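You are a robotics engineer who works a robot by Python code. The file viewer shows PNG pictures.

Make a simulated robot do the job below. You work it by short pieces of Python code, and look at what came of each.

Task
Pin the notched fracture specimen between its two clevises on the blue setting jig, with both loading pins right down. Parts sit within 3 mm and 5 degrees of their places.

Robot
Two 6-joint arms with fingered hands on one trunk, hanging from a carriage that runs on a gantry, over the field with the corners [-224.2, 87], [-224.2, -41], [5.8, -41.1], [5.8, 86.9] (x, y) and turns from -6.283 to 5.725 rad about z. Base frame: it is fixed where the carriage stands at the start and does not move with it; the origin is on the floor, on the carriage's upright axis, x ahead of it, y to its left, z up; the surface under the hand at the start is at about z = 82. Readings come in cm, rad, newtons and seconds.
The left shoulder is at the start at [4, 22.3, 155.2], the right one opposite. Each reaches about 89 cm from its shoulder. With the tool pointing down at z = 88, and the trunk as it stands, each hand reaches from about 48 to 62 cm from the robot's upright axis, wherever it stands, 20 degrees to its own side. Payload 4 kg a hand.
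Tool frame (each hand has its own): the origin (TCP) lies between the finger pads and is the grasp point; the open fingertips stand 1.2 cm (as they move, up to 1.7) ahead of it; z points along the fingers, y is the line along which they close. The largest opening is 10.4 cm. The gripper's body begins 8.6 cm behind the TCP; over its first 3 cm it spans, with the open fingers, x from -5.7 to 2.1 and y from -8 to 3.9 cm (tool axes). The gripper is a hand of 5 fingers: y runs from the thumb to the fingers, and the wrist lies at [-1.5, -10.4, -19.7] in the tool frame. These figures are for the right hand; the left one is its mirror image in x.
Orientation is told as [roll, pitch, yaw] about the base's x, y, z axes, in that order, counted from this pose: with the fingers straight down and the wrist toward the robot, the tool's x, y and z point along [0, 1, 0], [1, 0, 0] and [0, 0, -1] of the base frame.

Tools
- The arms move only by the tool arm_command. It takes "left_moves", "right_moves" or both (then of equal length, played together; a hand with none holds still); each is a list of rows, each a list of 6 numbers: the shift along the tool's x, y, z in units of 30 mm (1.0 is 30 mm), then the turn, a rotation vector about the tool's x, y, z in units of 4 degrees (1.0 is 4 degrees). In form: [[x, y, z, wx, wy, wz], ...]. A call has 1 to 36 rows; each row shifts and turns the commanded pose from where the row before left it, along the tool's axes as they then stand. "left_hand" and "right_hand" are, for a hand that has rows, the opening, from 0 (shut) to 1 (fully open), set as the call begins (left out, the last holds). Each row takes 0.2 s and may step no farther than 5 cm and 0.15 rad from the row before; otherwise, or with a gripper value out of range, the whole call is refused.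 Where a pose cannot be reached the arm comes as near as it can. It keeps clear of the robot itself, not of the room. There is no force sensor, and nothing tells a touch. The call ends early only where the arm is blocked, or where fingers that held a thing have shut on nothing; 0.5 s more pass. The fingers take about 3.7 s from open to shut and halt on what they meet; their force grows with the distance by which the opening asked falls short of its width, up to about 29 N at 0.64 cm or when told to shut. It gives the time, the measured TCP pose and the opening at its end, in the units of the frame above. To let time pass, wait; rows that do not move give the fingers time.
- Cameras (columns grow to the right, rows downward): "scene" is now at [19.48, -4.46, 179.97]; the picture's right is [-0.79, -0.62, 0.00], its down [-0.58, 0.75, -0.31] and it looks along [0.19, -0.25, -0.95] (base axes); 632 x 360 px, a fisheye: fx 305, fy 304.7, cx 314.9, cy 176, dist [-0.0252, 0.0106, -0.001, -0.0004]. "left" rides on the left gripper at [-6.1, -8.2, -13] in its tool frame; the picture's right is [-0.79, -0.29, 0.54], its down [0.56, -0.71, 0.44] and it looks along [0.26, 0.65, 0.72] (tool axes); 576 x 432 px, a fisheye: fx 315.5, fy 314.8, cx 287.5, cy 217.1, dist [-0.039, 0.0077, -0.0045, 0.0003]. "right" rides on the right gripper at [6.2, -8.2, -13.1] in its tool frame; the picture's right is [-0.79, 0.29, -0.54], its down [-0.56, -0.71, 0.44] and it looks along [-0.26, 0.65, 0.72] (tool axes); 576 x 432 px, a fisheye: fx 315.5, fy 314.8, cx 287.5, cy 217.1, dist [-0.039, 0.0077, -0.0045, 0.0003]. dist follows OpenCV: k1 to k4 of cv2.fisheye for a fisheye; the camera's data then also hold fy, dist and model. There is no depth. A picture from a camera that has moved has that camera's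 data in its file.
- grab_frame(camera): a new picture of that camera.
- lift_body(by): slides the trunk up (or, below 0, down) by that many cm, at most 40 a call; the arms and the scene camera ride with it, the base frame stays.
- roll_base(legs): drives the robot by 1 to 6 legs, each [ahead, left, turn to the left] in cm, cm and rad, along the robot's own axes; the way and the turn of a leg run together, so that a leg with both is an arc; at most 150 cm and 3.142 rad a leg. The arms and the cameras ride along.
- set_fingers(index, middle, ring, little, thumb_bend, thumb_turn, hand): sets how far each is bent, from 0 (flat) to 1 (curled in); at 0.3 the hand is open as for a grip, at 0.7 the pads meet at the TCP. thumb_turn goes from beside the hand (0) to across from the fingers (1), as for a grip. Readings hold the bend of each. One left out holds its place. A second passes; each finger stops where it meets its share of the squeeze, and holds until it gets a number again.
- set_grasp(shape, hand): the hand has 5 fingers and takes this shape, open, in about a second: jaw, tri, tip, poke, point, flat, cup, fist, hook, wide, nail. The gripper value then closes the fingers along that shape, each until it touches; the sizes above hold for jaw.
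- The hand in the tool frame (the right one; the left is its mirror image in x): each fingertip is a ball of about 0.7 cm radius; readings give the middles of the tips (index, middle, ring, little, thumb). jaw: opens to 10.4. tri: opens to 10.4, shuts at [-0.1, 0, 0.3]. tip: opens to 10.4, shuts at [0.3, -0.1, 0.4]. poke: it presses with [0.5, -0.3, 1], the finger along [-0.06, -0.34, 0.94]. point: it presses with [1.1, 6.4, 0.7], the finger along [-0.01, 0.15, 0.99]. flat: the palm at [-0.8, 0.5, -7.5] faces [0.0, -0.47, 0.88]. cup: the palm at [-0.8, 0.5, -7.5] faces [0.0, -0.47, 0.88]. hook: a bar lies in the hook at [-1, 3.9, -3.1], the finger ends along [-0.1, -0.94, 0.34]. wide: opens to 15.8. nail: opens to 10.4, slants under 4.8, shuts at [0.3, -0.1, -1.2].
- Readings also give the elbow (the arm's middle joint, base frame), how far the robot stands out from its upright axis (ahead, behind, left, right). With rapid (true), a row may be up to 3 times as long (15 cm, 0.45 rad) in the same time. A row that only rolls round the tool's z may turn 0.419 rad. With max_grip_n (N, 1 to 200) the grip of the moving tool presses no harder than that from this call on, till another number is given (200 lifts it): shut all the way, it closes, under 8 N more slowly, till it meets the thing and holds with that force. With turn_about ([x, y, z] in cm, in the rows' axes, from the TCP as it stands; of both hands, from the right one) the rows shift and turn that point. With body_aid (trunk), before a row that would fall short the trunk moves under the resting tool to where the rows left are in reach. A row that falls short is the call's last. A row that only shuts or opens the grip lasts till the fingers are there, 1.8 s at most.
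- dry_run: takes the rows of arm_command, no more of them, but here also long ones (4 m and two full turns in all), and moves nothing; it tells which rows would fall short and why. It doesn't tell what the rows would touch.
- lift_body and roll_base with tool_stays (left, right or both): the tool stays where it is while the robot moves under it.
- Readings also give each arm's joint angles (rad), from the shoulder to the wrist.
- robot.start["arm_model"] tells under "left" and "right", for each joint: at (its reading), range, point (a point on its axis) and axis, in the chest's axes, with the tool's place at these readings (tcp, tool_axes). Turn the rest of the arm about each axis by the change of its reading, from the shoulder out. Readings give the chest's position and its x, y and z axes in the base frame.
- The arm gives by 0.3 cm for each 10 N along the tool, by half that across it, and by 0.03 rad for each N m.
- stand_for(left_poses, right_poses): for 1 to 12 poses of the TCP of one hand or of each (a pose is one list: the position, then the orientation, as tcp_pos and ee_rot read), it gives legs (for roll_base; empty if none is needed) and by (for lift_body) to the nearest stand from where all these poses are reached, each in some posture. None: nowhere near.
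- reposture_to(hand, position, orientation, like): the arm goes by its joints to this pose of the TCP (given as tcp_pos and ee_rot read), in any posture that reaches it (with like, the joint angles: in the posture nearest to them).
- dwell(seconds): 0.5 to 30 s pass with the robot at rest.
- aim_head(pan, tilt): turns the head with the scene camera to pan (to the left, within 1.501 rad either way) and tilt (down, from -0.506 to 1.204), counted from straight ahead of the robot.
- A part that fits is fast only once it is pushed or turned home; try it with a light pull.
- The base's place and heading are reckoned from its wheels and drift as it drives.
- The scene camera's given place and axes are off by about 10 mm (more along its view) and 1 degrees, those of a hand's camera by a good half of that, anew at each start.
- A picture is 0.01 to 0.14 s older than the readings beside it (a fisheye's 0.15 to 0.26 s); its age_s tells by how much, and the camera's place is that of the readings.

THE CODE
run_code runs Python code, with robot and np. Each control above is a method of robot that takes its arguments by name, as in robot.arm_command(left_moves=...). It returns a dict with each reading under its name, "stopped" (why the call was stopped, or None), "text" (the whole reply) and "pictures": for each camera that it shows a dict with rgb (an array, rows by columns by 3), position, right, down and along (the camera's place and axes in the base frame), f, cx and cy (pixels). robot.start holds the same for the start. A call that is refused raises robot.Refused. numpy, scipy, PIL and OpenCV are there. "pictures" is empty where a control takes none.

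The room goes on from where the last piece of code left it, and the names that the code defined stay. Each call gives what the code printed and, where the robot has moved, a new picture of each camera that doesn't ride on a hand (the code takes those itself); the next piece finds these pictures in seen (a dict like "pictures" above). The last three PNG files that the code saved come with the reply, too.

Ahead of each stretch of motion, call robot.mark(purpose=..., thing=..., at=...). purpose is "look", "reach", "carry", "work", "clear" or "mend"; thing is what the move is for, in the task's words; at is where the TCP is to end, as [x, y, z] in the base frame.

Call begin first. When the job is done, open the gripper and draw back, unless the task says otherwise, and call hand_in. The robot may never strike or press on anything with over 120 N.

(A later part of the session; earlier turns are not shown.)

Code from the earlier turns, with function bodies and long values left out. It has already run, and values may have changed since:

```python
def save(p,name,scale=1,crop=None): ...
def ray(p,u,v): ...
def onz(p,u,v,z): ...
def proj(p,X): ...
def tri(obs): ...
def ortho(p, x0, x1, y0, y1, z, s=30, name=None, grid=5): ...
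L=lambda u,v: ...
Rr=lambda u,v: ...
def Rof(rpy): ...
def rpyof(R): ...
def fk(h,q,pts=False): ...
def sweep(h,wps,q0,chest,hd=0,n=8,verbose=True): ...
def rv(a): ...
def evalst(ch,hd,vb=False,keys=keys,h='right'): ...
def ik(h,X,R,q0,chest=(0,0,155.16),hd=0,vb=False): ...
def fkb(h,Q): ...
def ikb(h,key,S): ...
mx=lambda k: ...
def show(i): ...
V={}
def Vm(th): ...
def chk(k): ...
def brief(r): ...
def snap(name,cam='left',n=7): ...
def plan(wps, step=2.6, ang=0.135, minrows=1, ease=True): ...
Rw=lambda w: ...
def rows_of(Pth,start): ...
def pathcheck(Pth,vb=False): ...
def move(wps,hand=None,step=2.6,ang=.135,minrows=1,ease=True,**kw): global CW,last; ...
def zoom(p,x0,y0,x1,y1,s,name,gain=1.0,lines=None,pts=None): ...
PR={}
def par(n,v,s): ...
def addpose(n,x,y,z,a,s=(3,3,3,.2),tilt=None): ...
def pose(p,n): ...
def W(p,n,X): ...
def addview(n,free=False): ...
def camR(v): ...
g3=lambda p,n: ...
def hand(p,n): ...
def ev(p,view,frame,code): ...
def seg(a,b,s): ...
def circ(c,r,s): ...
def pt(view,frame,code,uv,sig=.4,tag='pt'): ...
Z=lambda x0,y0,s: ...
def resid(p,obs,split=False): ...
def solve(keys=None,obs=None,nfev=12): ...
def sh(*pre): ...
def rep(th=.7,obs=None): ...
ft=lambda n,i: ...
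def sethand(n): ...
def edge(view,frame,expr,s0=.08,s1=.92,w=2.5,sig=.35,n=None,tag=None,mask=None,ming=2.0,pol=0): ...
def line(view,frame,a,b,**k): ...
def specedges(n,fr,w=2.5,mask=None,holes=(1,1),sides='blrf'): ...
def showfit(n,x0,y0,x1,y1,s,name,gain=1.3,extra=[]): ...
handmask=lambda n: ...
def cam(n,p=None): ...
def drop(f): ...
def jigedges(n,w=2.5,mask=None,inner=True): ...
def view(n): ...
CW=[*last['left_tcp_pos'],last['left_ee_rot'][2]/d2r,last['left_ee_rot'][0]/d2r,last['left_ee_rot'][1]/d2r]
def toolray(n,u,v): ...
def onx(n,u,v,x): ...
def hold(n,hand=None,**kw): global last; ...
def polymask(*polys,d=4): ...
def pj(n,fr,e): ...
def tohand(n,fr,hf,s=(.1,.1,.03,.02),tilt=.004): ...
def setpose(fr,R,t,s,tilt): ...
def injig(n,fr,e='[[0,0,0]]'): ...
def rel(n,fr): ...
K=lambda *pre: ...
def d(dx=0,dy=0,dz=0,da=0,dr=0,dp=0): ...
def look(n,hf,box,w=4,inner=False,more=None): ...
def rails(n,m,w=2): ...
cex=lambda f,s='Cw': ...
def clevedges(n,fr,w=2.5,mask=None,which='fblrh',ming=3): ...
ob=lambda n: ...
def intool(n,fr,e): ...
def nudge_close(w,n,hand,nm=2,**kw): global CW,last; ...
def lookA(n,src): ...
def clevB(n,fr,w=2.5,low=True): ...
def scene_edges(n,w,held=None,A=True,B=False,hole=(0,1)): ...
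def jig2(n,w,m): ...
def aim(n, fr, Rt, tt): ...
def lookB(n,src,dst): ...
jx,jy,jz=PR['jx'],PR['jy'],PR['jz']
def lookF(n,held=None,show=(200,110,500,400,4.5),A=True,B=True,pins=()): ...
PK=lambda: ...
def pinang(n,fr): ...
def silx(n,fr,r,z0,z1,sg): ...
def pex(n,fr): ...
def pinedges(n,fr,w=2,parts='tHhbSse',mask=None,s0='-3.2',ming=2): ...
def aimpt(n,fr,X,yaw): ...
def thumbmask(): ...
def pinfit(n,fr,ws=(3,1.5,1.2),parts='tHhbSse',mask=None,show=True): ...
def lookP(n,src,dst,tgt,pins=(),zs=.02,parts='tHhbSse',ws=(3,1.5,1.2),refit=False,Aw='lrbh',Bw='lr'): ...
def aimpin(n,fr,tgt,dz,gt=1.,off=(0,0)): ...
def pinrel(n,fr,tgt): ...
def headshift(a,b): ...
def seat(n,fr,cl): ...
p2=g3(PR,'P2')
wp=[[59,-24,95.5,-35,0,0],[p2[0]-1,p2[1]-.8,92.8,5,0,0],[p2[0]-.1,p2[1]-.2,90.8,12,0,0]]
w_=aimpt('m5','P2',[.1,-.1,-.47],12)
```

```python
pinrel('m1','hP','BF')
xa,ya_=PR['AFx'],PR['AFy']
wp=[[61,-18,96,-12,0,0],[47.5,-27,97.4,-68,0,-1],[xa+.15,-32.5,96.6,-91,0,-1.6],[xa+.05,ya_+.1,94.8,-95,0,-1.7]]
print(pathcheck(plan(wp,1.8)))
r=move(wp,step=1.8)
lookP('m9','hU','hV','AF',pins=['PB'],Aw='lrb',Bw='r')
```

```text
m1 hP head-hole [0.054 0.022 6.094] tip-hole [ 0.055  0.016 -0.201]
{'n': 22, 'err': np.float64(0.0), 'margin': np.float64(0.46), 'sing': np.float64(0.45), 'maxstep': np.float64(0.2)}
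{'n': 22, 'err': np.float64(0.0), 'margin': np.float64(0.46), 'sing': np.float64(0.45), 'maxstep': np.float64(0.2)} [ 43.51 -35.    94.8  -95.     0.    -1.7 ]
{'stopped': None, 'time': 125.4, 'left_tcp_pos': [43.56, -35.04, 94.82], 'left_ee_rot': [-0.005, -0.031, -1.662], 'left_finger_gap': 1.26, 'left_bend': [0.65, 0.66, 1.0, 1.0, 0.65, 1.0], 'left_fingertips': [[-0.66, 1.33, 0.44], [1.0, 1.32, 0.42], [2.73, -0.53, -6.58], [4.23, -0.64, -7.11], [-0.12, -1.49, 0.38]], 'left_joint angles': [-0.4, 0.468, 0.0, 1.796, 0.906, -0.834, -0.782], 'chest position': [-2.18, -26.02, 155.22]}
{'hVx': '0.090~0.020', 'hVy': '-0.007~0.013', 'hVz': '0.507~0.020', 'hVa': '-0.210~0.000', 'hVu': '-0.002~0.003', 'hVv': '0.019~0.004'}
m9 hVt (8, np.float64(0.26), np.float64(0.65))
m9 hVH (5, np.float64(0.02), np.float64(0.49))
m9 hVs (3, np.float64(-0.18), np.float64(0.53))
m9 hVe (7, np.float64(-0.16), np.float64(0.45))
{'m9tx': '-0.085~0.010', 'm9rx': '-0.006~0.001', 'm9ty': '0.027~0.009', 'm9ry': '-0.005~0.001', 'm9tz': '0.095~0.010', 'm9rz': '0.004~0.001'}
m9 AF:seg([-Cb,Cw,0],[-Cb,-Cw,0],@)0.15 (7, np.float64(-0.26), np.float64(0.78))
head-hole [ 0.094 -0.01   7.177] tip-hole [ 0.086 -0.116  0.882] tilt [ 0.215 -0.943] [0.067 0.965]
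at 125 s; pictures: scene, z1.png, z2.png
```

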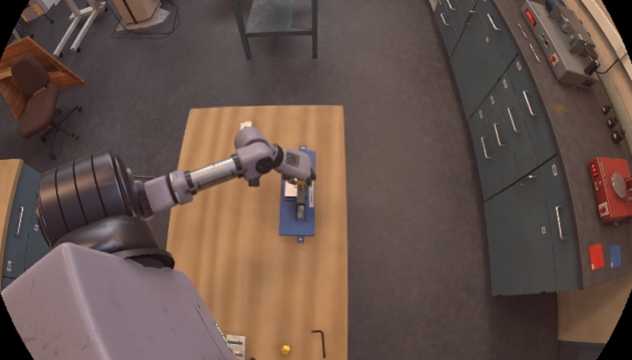

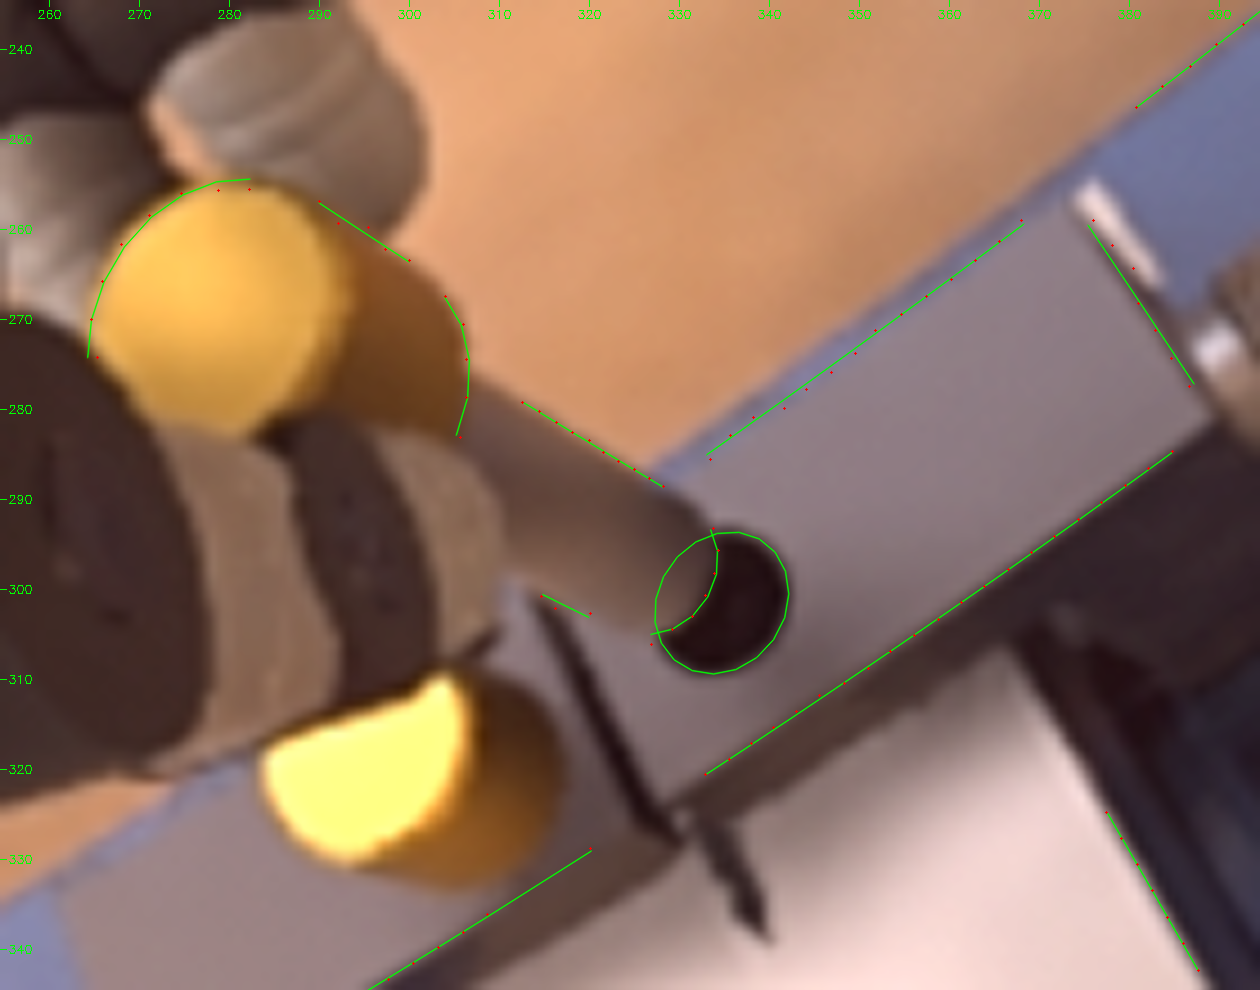

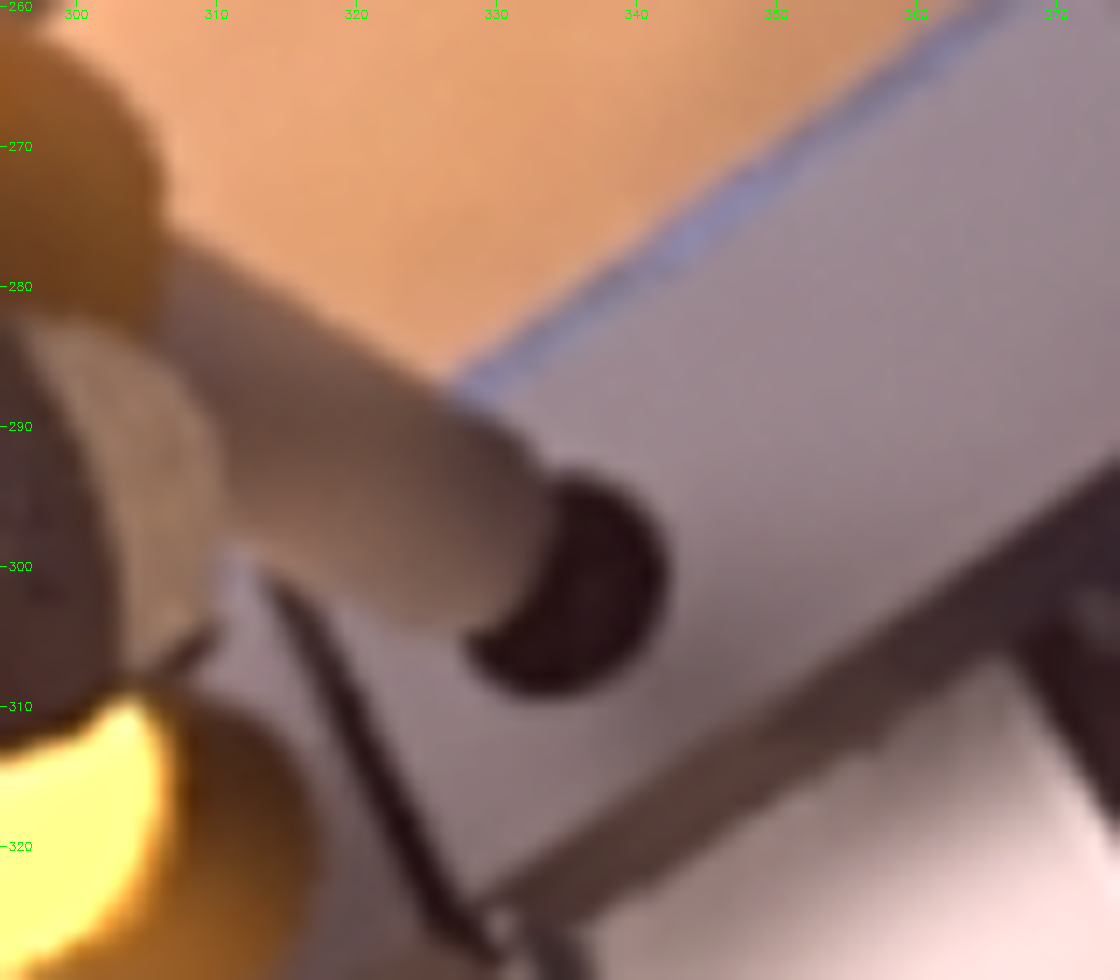

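```python
robot.mark(purpose='work',thing='second loading pin',at=[CW[0]-.05,CW[1]+.02,jz+6.3])
r=move([d(-.05,.02,-.4,0,.5),d(-.05,.02,-1.35,0,.5)],step=.25)
lookP('ma','hV','hW','AF',pins=['PB'],zs=.1,parts='tHhb',Aw='lrb',Bw='r');pinrel('ma','hV','AF');print(headshift('m9','ma'))
```

```text
{'n': 8, 'err': np.float64(0.0), 'margin': np.float64(0.72), 'sing': np.float64(0.82), 'maxstep': np.float64(0.02)} [ 43.46 -34.98  93.45 -95.     0.5   -1.7 ]
{'stopped': None, 'time': 127.2, 'left_tcp_pos': [43.56, -35.0, 93.38], 'left_ee_rot': [0.006, -0.03, -1.661], 'left_finger_gap': 1.28, 'left_bend': [0.66, 0.66, 1.0, 1.0, 0.65, 1.0], 'left_fingertips': [[-0.71, 1.39, 0.3], [1.0, 1.32, 0.42], [2.73, -0.53, -6.58], [4.23, -0.64, -7.11], [0.02, -1.52, 0.26]], 'left_joint angles': [-0.384, 0.442, 0.0, 1.749, 0.906, -0.82, -0.827], 'chest position': [-2.19, -26.02, 155.22]}
{'hWx': '0.021~0.069', 'hWy': '0.029~0.049', 'hWz': '0.562~0.070', 'hWa': '-0.210~0.000', 'hWu': '-0.031~0.033', 'hWv': '-0.005~0.046'}
ma hWH (5, np.float64(-0.1), np.float64(0.49))
{'matx': '-0.027~0.008', 'marx': '-0.007~0.001', 'maty': '0.025~0.008', 'mary': '-0.007~0.001', 'matz': '0.227~0.010', 'marz': '0.003~0.001'}
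ma AF:seg([-Cb,Cw,0],[-Cb,-Cw,0],@)0.15 (7, np.float64(-0.14), np.float64(0.67))
ma AF:seg([-Cb,-Cw,0],[Cf,-Cw,0],@)0.08 (14, np.float64(-0.61), np.float64(0.16))
head-hole [0.133 0.107 5.89 ] tip-hole [-0.005 -0.137 -0.399] tilt [-0.559 -2.493] [1.258 2.223]
ma hV head-hole [0.091 0.04  5.837] tip-hole [ 0.145 -0.067 -0.458]
[-0.663  0.521]
at 127 s; pictures: scene, z1.png, z2.png
```

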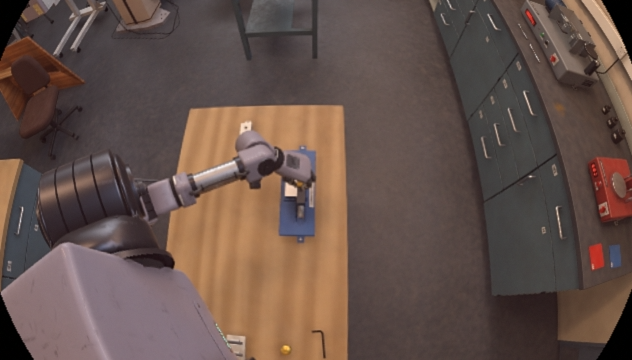

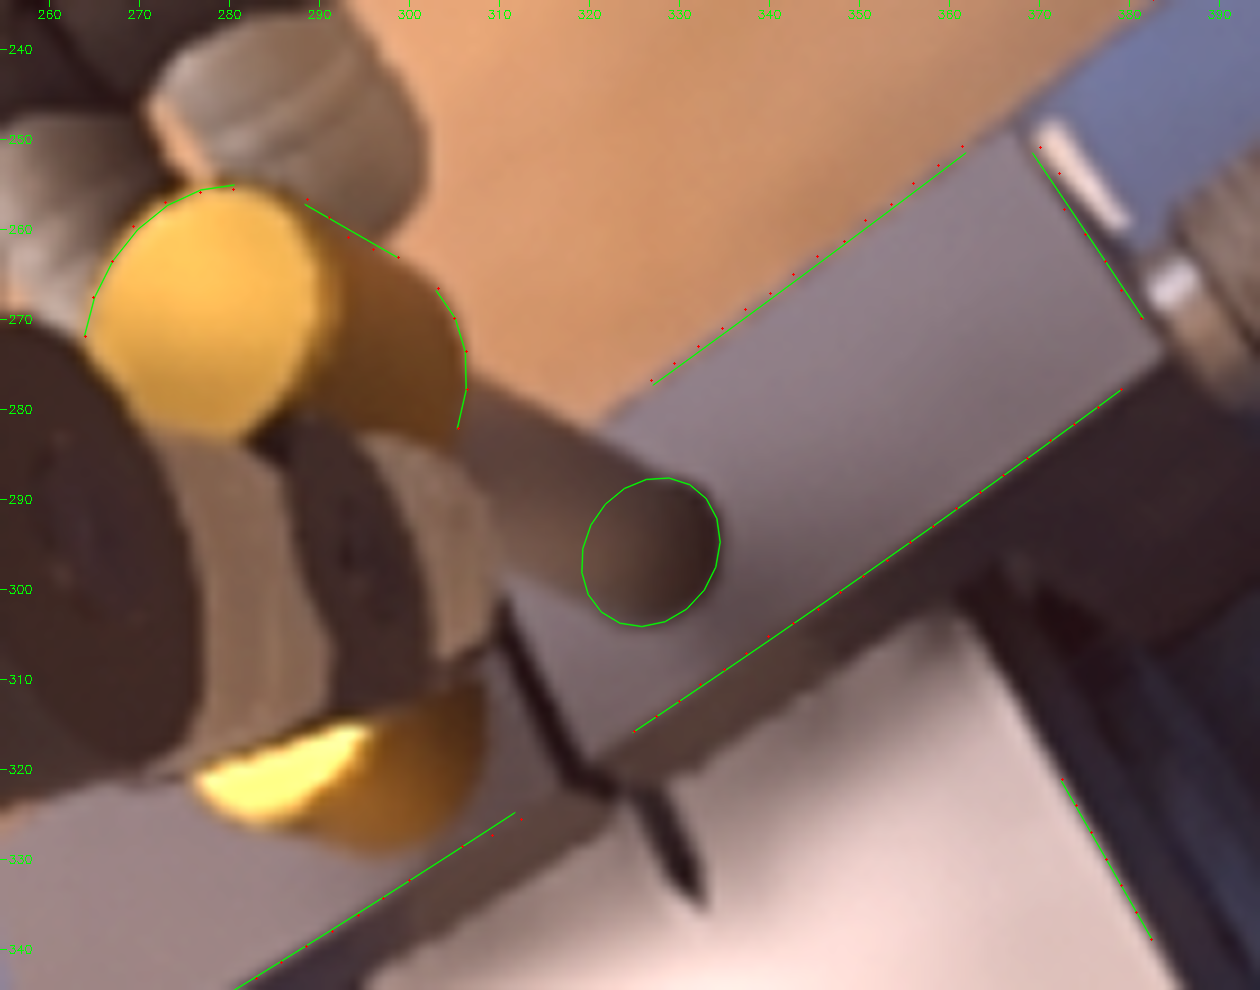

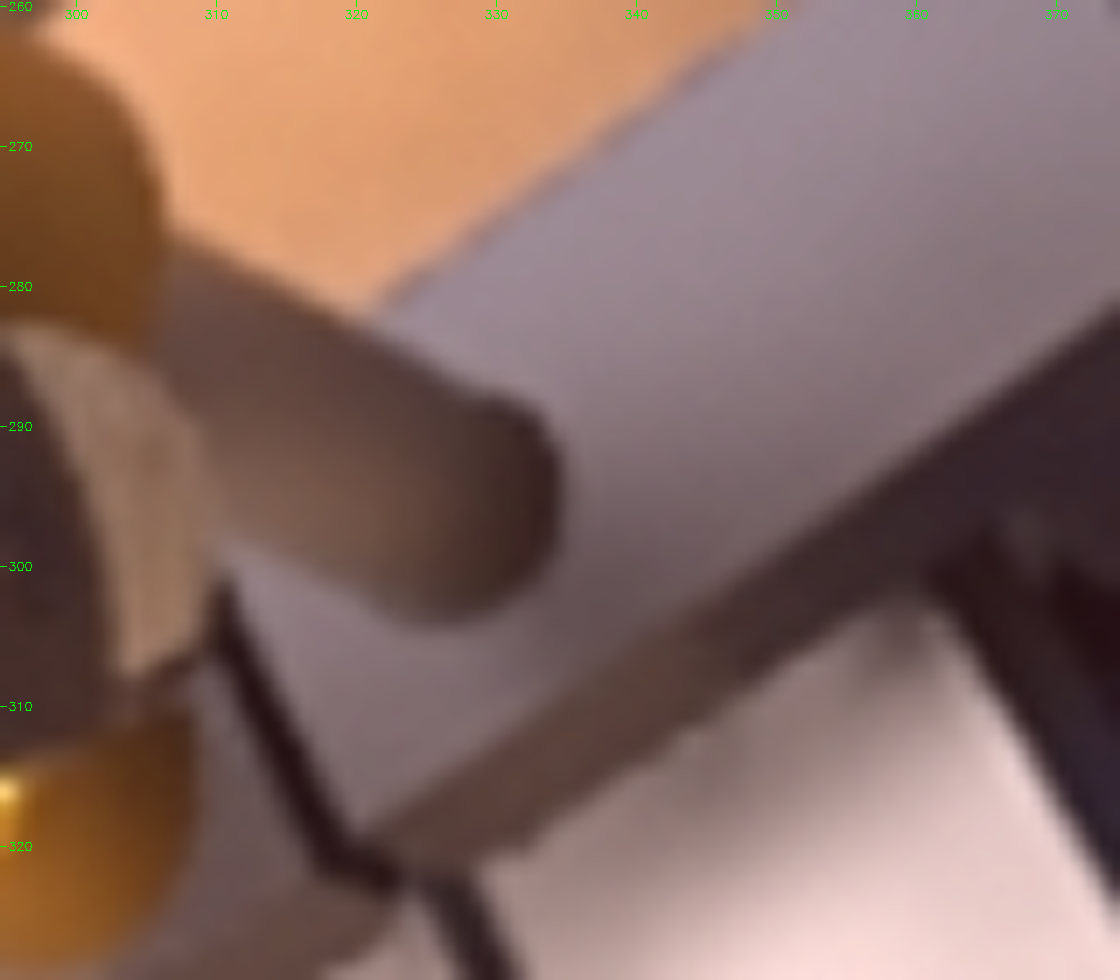

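```python
r=move([d(-.15,0,-.5),d(-.17,0,-1.4)],step=.25)
lookP('mb','hV','hW','AF',pins=['PB'],zs=.1,parts='tHhb',Aw='lrb',Bw='');pinrel('mb','hV','AF');print(headshift('m9','mb'))
```

```text
{'n': 8, 'err': np.float64(0.0), 'margin': np.float64(0.76), 'sing': np.float64(0.81), 'maxstep': np.float64(0.01)} [ 43.29 -34.98  92.05 -95.     0.5   -1.7 ]
{'stopped': None, 'time': 129.1, 'left_tcp_pos': [43.33, -34.91, 92.14], 'left_ee_rot': [0.006, -0.03, -1.661], 'left_finger_gap': 1.28, 'left_bend': [0.66, 0.66, 1.0, 1.0, 0.65, 1.0], 'left_fingertips': [[-0.71, 1.39, 0.3], [1.0, 1.32, 0.42], [2.73, -0.53, -6.58], [4.23, -0.64, -7.11], [-0.1, -1.51, 0.26]], 'left_joint angles': [-0.368, 0.417, 0.0, 1.7, 0.913, -0.808, -0.871], 'chest position': [-2.19, -26.02, 155.22]}
{'hWx': '0.039~0.067', 'hWy': '0.059~0.049', 'hWz': '0.554~0.072', 'hWa': '-0.210~0.000', 'hWu': '-0.067~0.036', 'hWv': '0.003~0.047'}
mb hWb (5, np.float64(-0.25), np.float64(0.42))
mb hWH (5, np.float64(-0.17), np.float64(0.57))
{'mbtx': '0.119~0.007', 'mbrx': '-0.006~0.001', 'mbty': '-0.009~0.007', 'mbry': '-0.006~0.001', 'mbtz': '0.158~0.009', 'mbrz': '0.004~0.001'}
mb AF:seg([-Cb,Cw,0],[-Cb,-Cw,0],@)0.15 (7, np.float64(-0.3), np.float64(0.68))
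head-hole [-0.019  0.102  4.507] tip-hole [-0.38  -0.07  -1.776] tilt [-2.697 -2.456] [3.29  1.568]
mb hV head-hole [-0.089  0.055  4.46 ] tip-hole [-0.033 -0.051 -1.835]
[-0.397 -0.007]
at 129 s; pictures: scene, z1.png, z2.png
```

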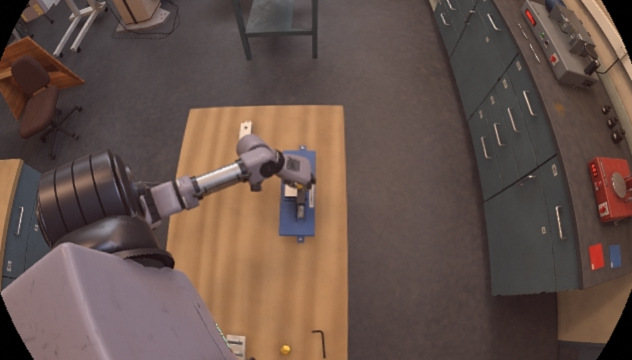

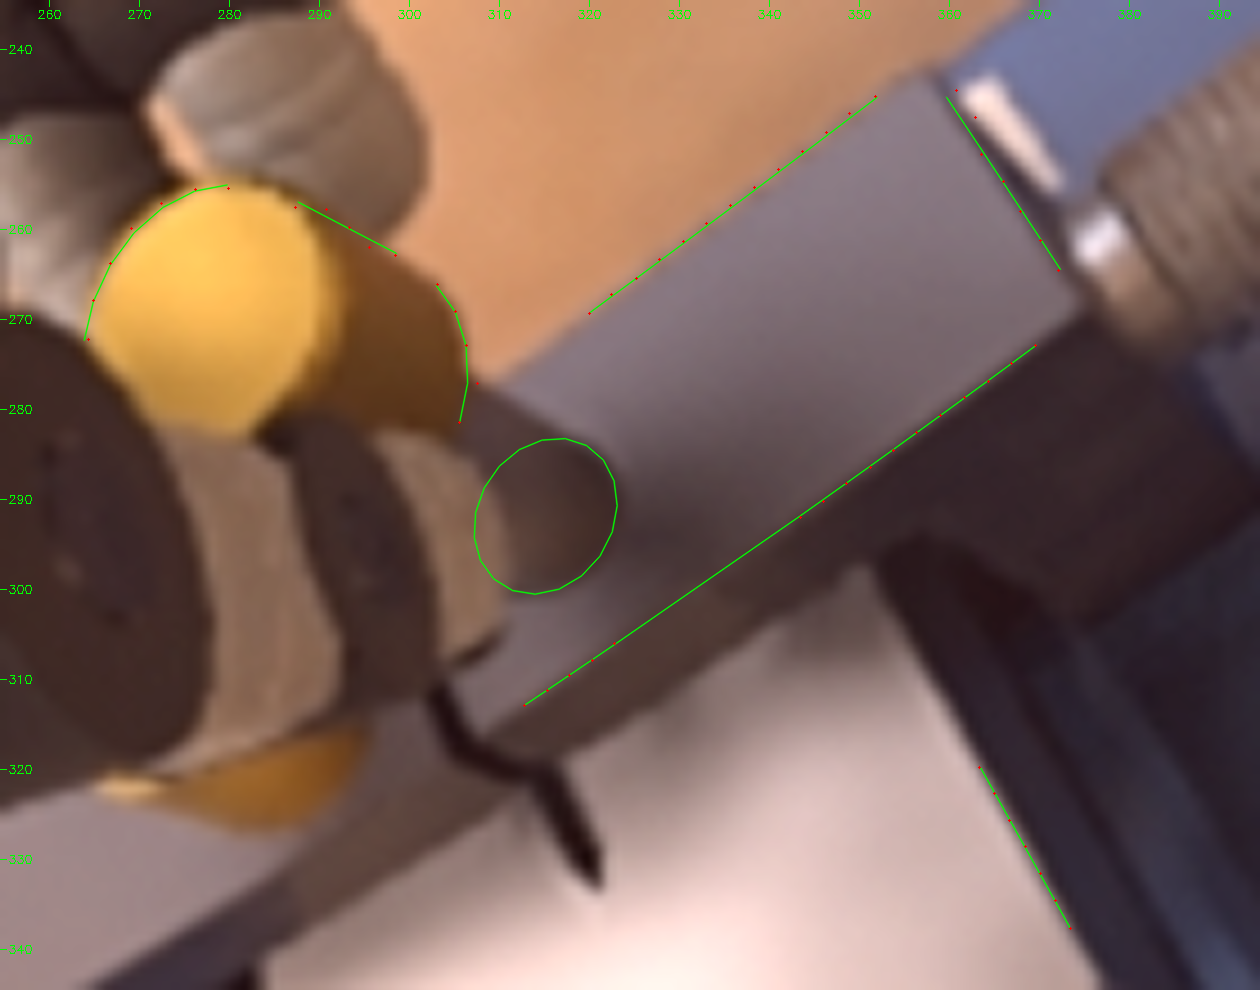

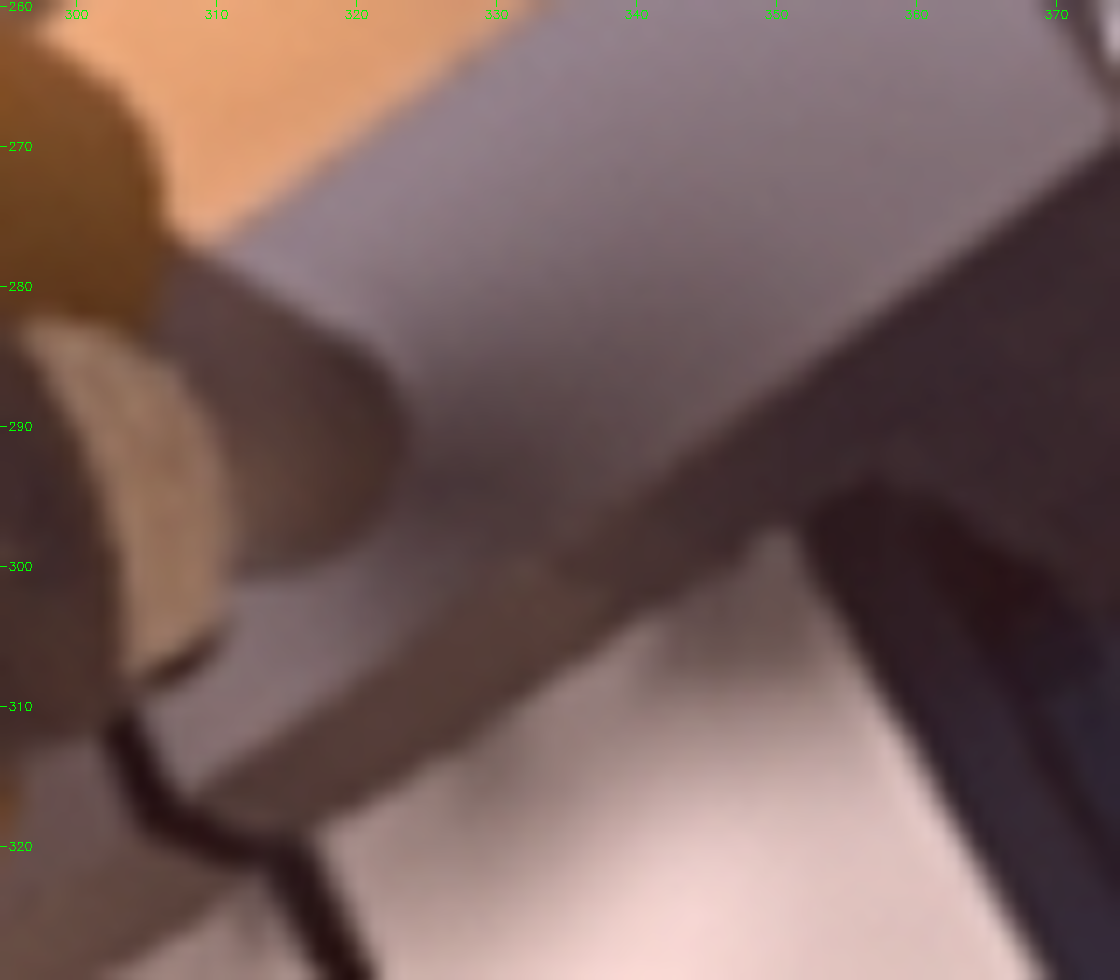

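```python
print(CW)
robot.mark(purpose='work',thing='second loading pin',at=[CW[0]+.03,CW[1],CW[2]-2.92])
r=move([d(.03,0,-2.92)],step=.4)
lookP('mc','hV','hW','AF',pins=['PB'],zs=.1,parts='tHhb',Aw='lrb',Bw='')
pinrel('mc','hV','AF'); headshift('m9','mc')
```

```text
[np.float64(43.291237148189886), np.float64(-34.98040628416476), np.float64(92.05), np.float64(-95.0), np.float64(0.5), np.float64(-1.6999999999999997)]
{'n': 10, 'err': np.float64(0.0), 'margin': np.float64(0.78), 'sing': np.float64(0.78), 'maxstep': np.float64(0.02)} [ 43.32 -34.98  89.13 -95.     0.5   -1.7 ]
{'stopped': None, 'time': 131.5, 'left_tcp_pos': [43.26, -35.01, 89.29], 'left_ee_rot': [0.007, -0.032, -1.664], 'left_finger_gap': 1.36, 'left_bend': [0.66, 0.67, 1.0, 1.0, 0.65, 1.0], 'left_fingertips': [[-0.68, 1.27, 0.34], [0.92, 1.2, 0.28], [2.73, -0.53, -6.58], [4.23, -0.64, -7.11], [-0.03, -1.49, 0.27]], 'left_joint angles': [-0.321, 0.38, 0.0, 1.588, 0.948, -0.78, -0.97], 'chest position': [-2.18, -26.02, 155.23]}
{'hWx': '-0.042~0.069', 'hWy': '-0.034~0.047', 'hWz': '0.580~0.071', 'hWa': '-0.210~0.000', 'hWu': '-0.022~0.031', 'hWv': '0.011~0.047'}
{'mctx': '0.061~0.005', 'mcrx': '-0.007~0.001', 'mcty': '0.023~0.005', 'mcry': '-0.004~0.001', 'mctz': '0.100~0.007', 'mcrz': '0.005~0.001'}
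mc AF:seg([-Cb,Cw,0],[-Cb,-Cw,0],@)0.15 (8, np.float64(-0.07), np.float64(0.51))
head-hole [-0.078  0.047  1.76 ] tip-hole [-0.151 -0.135 -4.533] tilt [-0.156 -1.775] [0.664 1.653]
mc hV head-hole [-0.062 -0.089  1.693] tip-hole [-0.006 -0.228 -4.601]
at 132 s; pictures: scene, z1.png, z2.png
```

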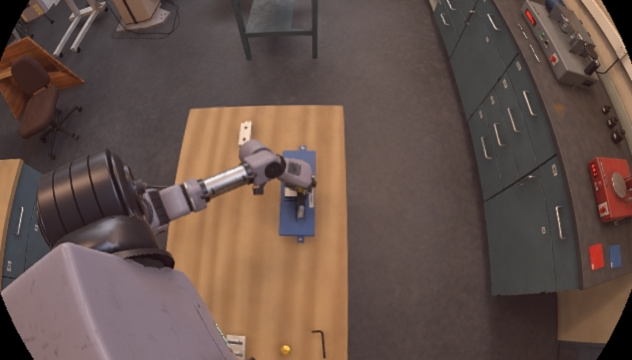

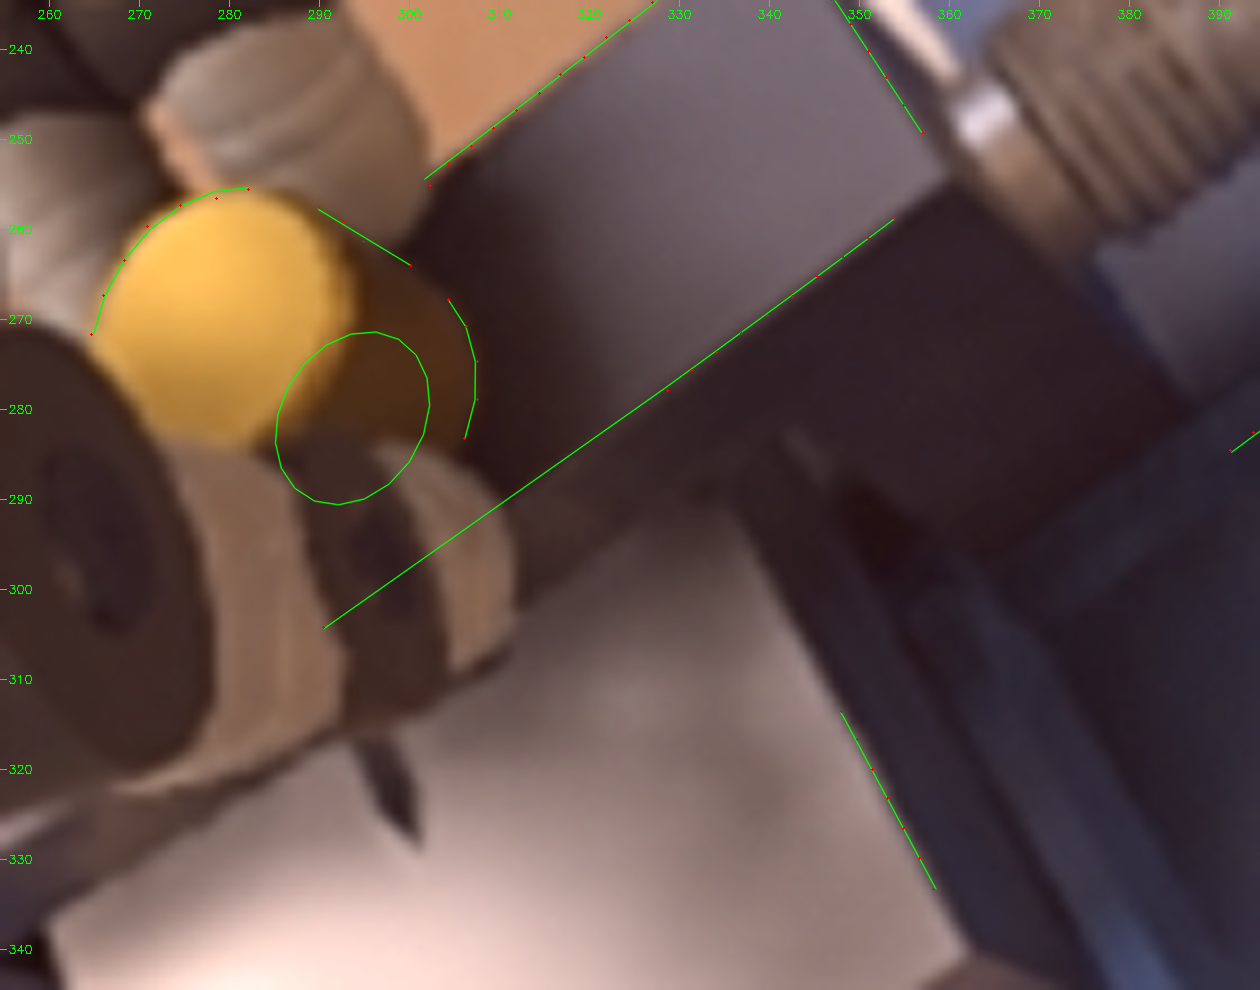

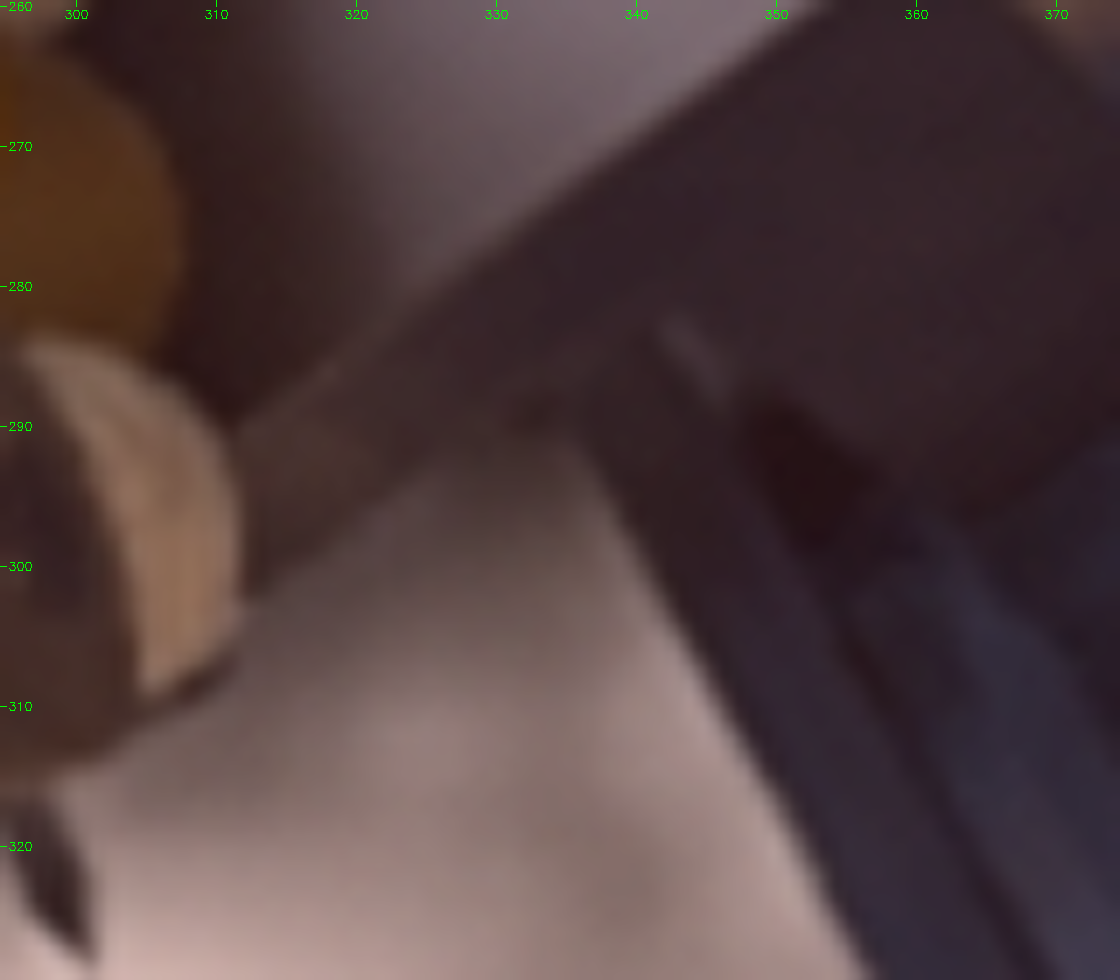

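```python
robot.mark(purpose='clear',thing='second loading pin',at=[49.5,-32.5,97.5])
hold(3,.36)
r=move([d(0,.1,2.8),[49.5,-32.5,97.5,-80,0,1]],step=1.4)
view('md'); save(V['md'],'z0.png',2); zoom(V['md'],270,160,520,400,5,'z1.png',1.3)
```

```text
{'stopped': None, 'time': 133.3, 'left_tcp_pos': [43.25, -35.11, 89.03], 'left_ee_rot': [0.005, -0.03, -1.663], 'left_finger_gap': 3.77, 'left_bend': [0.56, 0.55, 0.95, 0.96, 0.56, 1.0], 'left_fingertips': [[-0.79, 2.55, 0.42], [1.04, 2.58, 0.44], [2.64, -0.69, -5.54], [4.21, -1.0, -6.26], [-0.01, -2.71, 0.2]], 'left_joint angles': [-0.318, 0.379, 0.0, 1.58, 0.949, -0.778, -0.976], 'chest position': [-2.19, -26.02, 155.22]}
{'n': 11, 'err': np.float64(0.0), 'margin': np.float64(0.69), 'sing': np.float64(0.74), 'maxstep': np.float64(0.08)} [ 49.5 -32.5  97.5 -80.   -0.    1. ]
{'stopped': None, 'time': 136.0, 'left_tcp_pos': [49.48, -32.48, 97.51], 'left_ee_rot': [-0.001, 0.016, -1.402], 'left_finger_gap': 3.76, 'left_bend': [0.56, 0.55, 0.95, 0.96, 0.56, 1.0], 'left_fingertips': [[-0.79, 2.55, 0.42], [1.04, 2.58, 0.44], [2.64, -0.69, -5.54], [4.17, -0.9, -6.21], [-0.01, -2.71, 0.2]], 'left_joint angles': [-0.436, 0.607, 0.0, 1.82, 0.785, -0.742, -0.379], 'chest position': [-2.19, -26.02, 155.22]}
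at 136 s; pictures: scene, z0.png, z1.png
```

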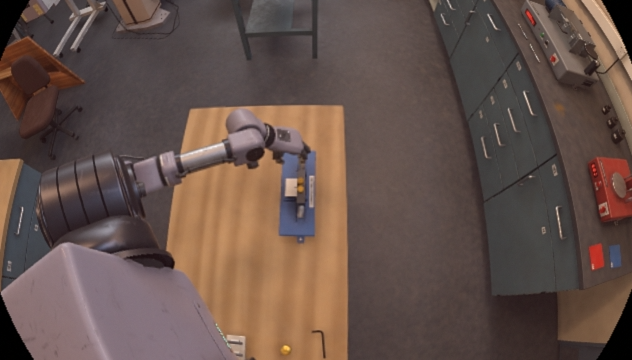

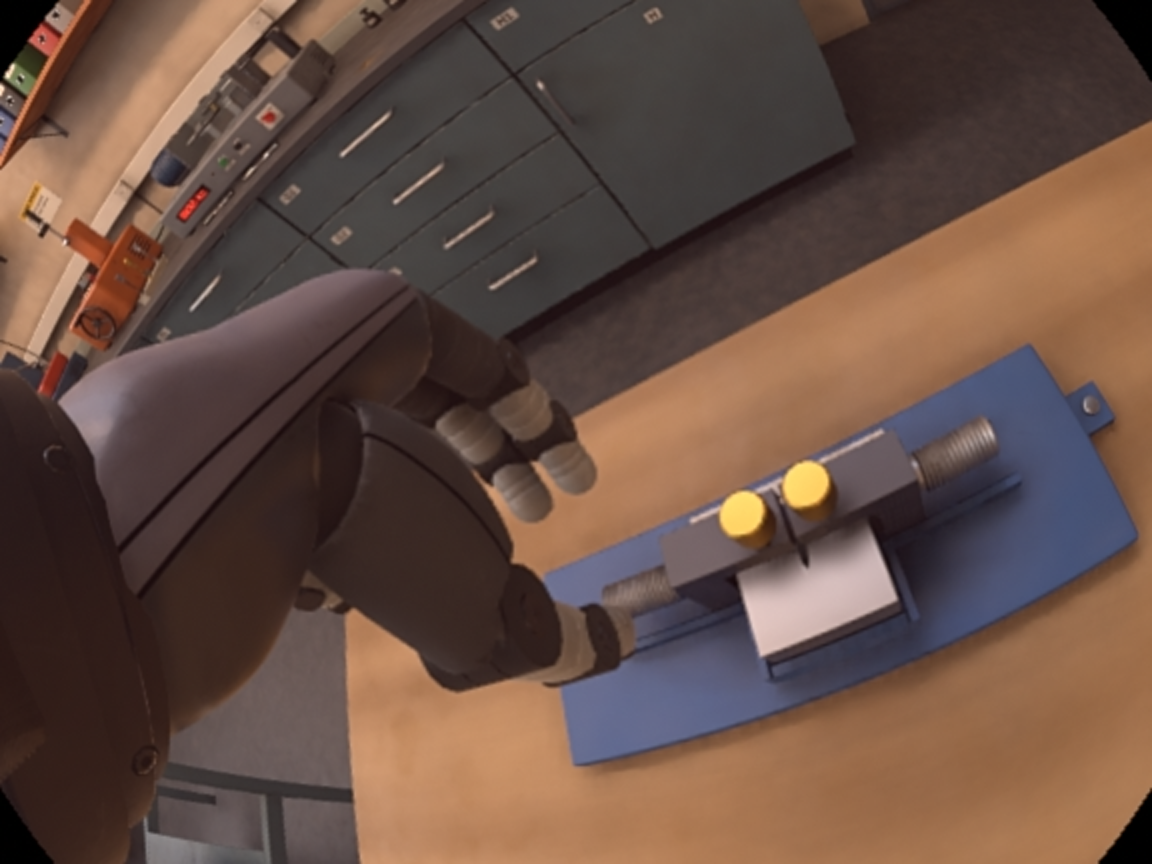

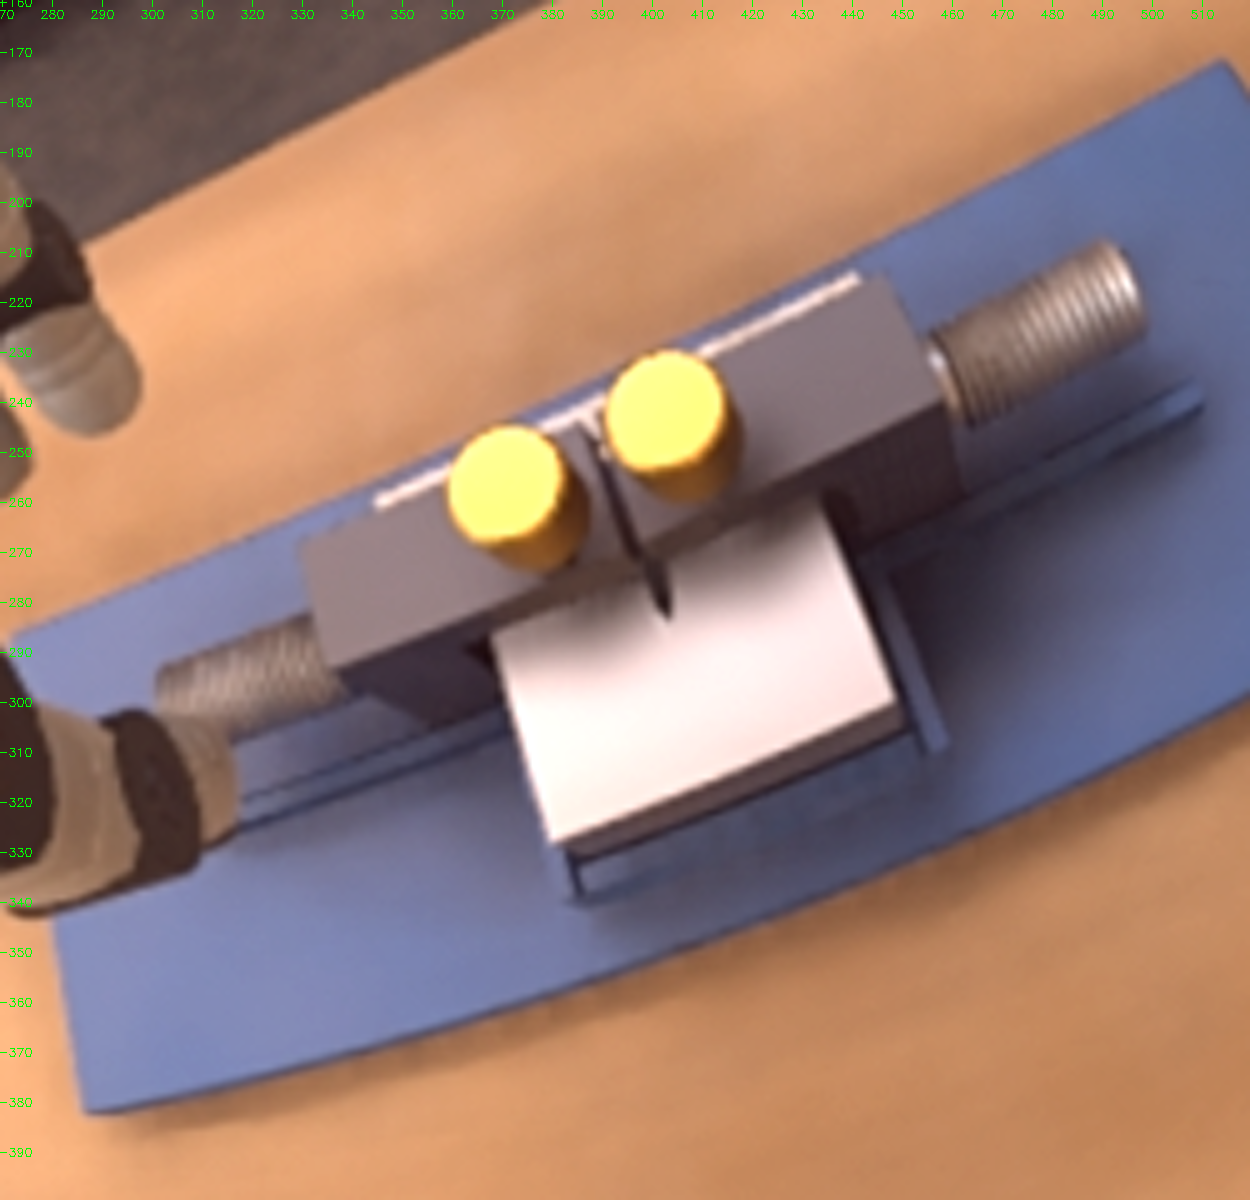

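```python
zoom(V['md'],345,215,435,290,12,'z1.png',1.2)
```

```text
at 136 s; pictures: z1.png
```

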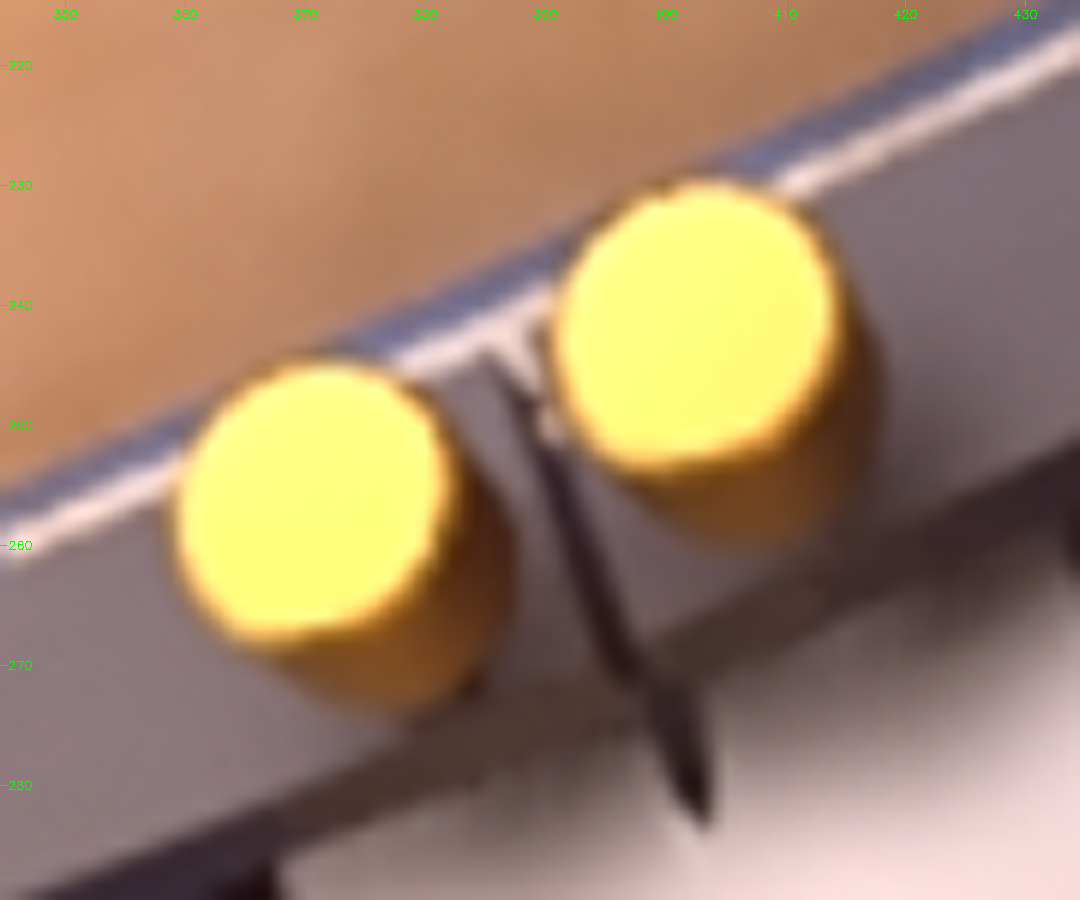

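```python
R,t=pose(PR,'AF');addpose('PA0',t[0],t[1],t[2]+1.7,0,(.03,.03,.4,1e-4))
lookF('me',show=(270,160,520,400,5),A=False,B=False,pins=['PB','PA0'])
seat('me','PA1','Ame');seat('me','PB1','Bme')
showfit('me',325,200,470,340,8,'z2.png',1.3)
```

```text
{'metx': '0.193~0.040', 'merx': '-0.003~0.002', 'mety': '0.064~0.026', 'mery': '-0.006~0.002', 'metz': '0.098~0.015', 'merz': '-0.001~0.001'}
me j:seg([pl,py0,0],[pl,py1,0],@)0.08 [0.5 0.6]
me j:seg([-pl,py1,-pt],[pl,py1,-pt],@)0.02 (24, np.float64(-0.55), np.float64(0.85))
A (array([-1.284, -0.049,  5.04 ]), array([0.   , 0.   , 0.329]))
B (array([ 1.389, -0.055,  5.04 ]), array([  0.   ,   0.   , 179.568]))
S (array([0.047, 1.863, 3.782]), array([0.   , 0.   , 0.399])) [[-1.316 -0.019  3.782]
 [ 1.436  0.001  3.782]]
tips [[ 4.566 -0.105 13.93 ]
 [ 6.374  0.179 13.918]
 [ 4.433  5.207 14.219]]
PA1 [-0.042 -0.003  1.523] 0.058518604361894336
me PA1H (5, np.float64(-0.48), np.float64(0.86))
me PA1h (5, np.float64(0.38), np.float64(0.6))
PB1 [0.029 0.027 1.549] 0.055225572035391905
me PB1H (5, np.float64(-0.13), np.float64(0.65))
me PB1h (4, np.float64(0.32), np.float64(0.49))
at 136 s; pictures: z1.png, z2.png
```

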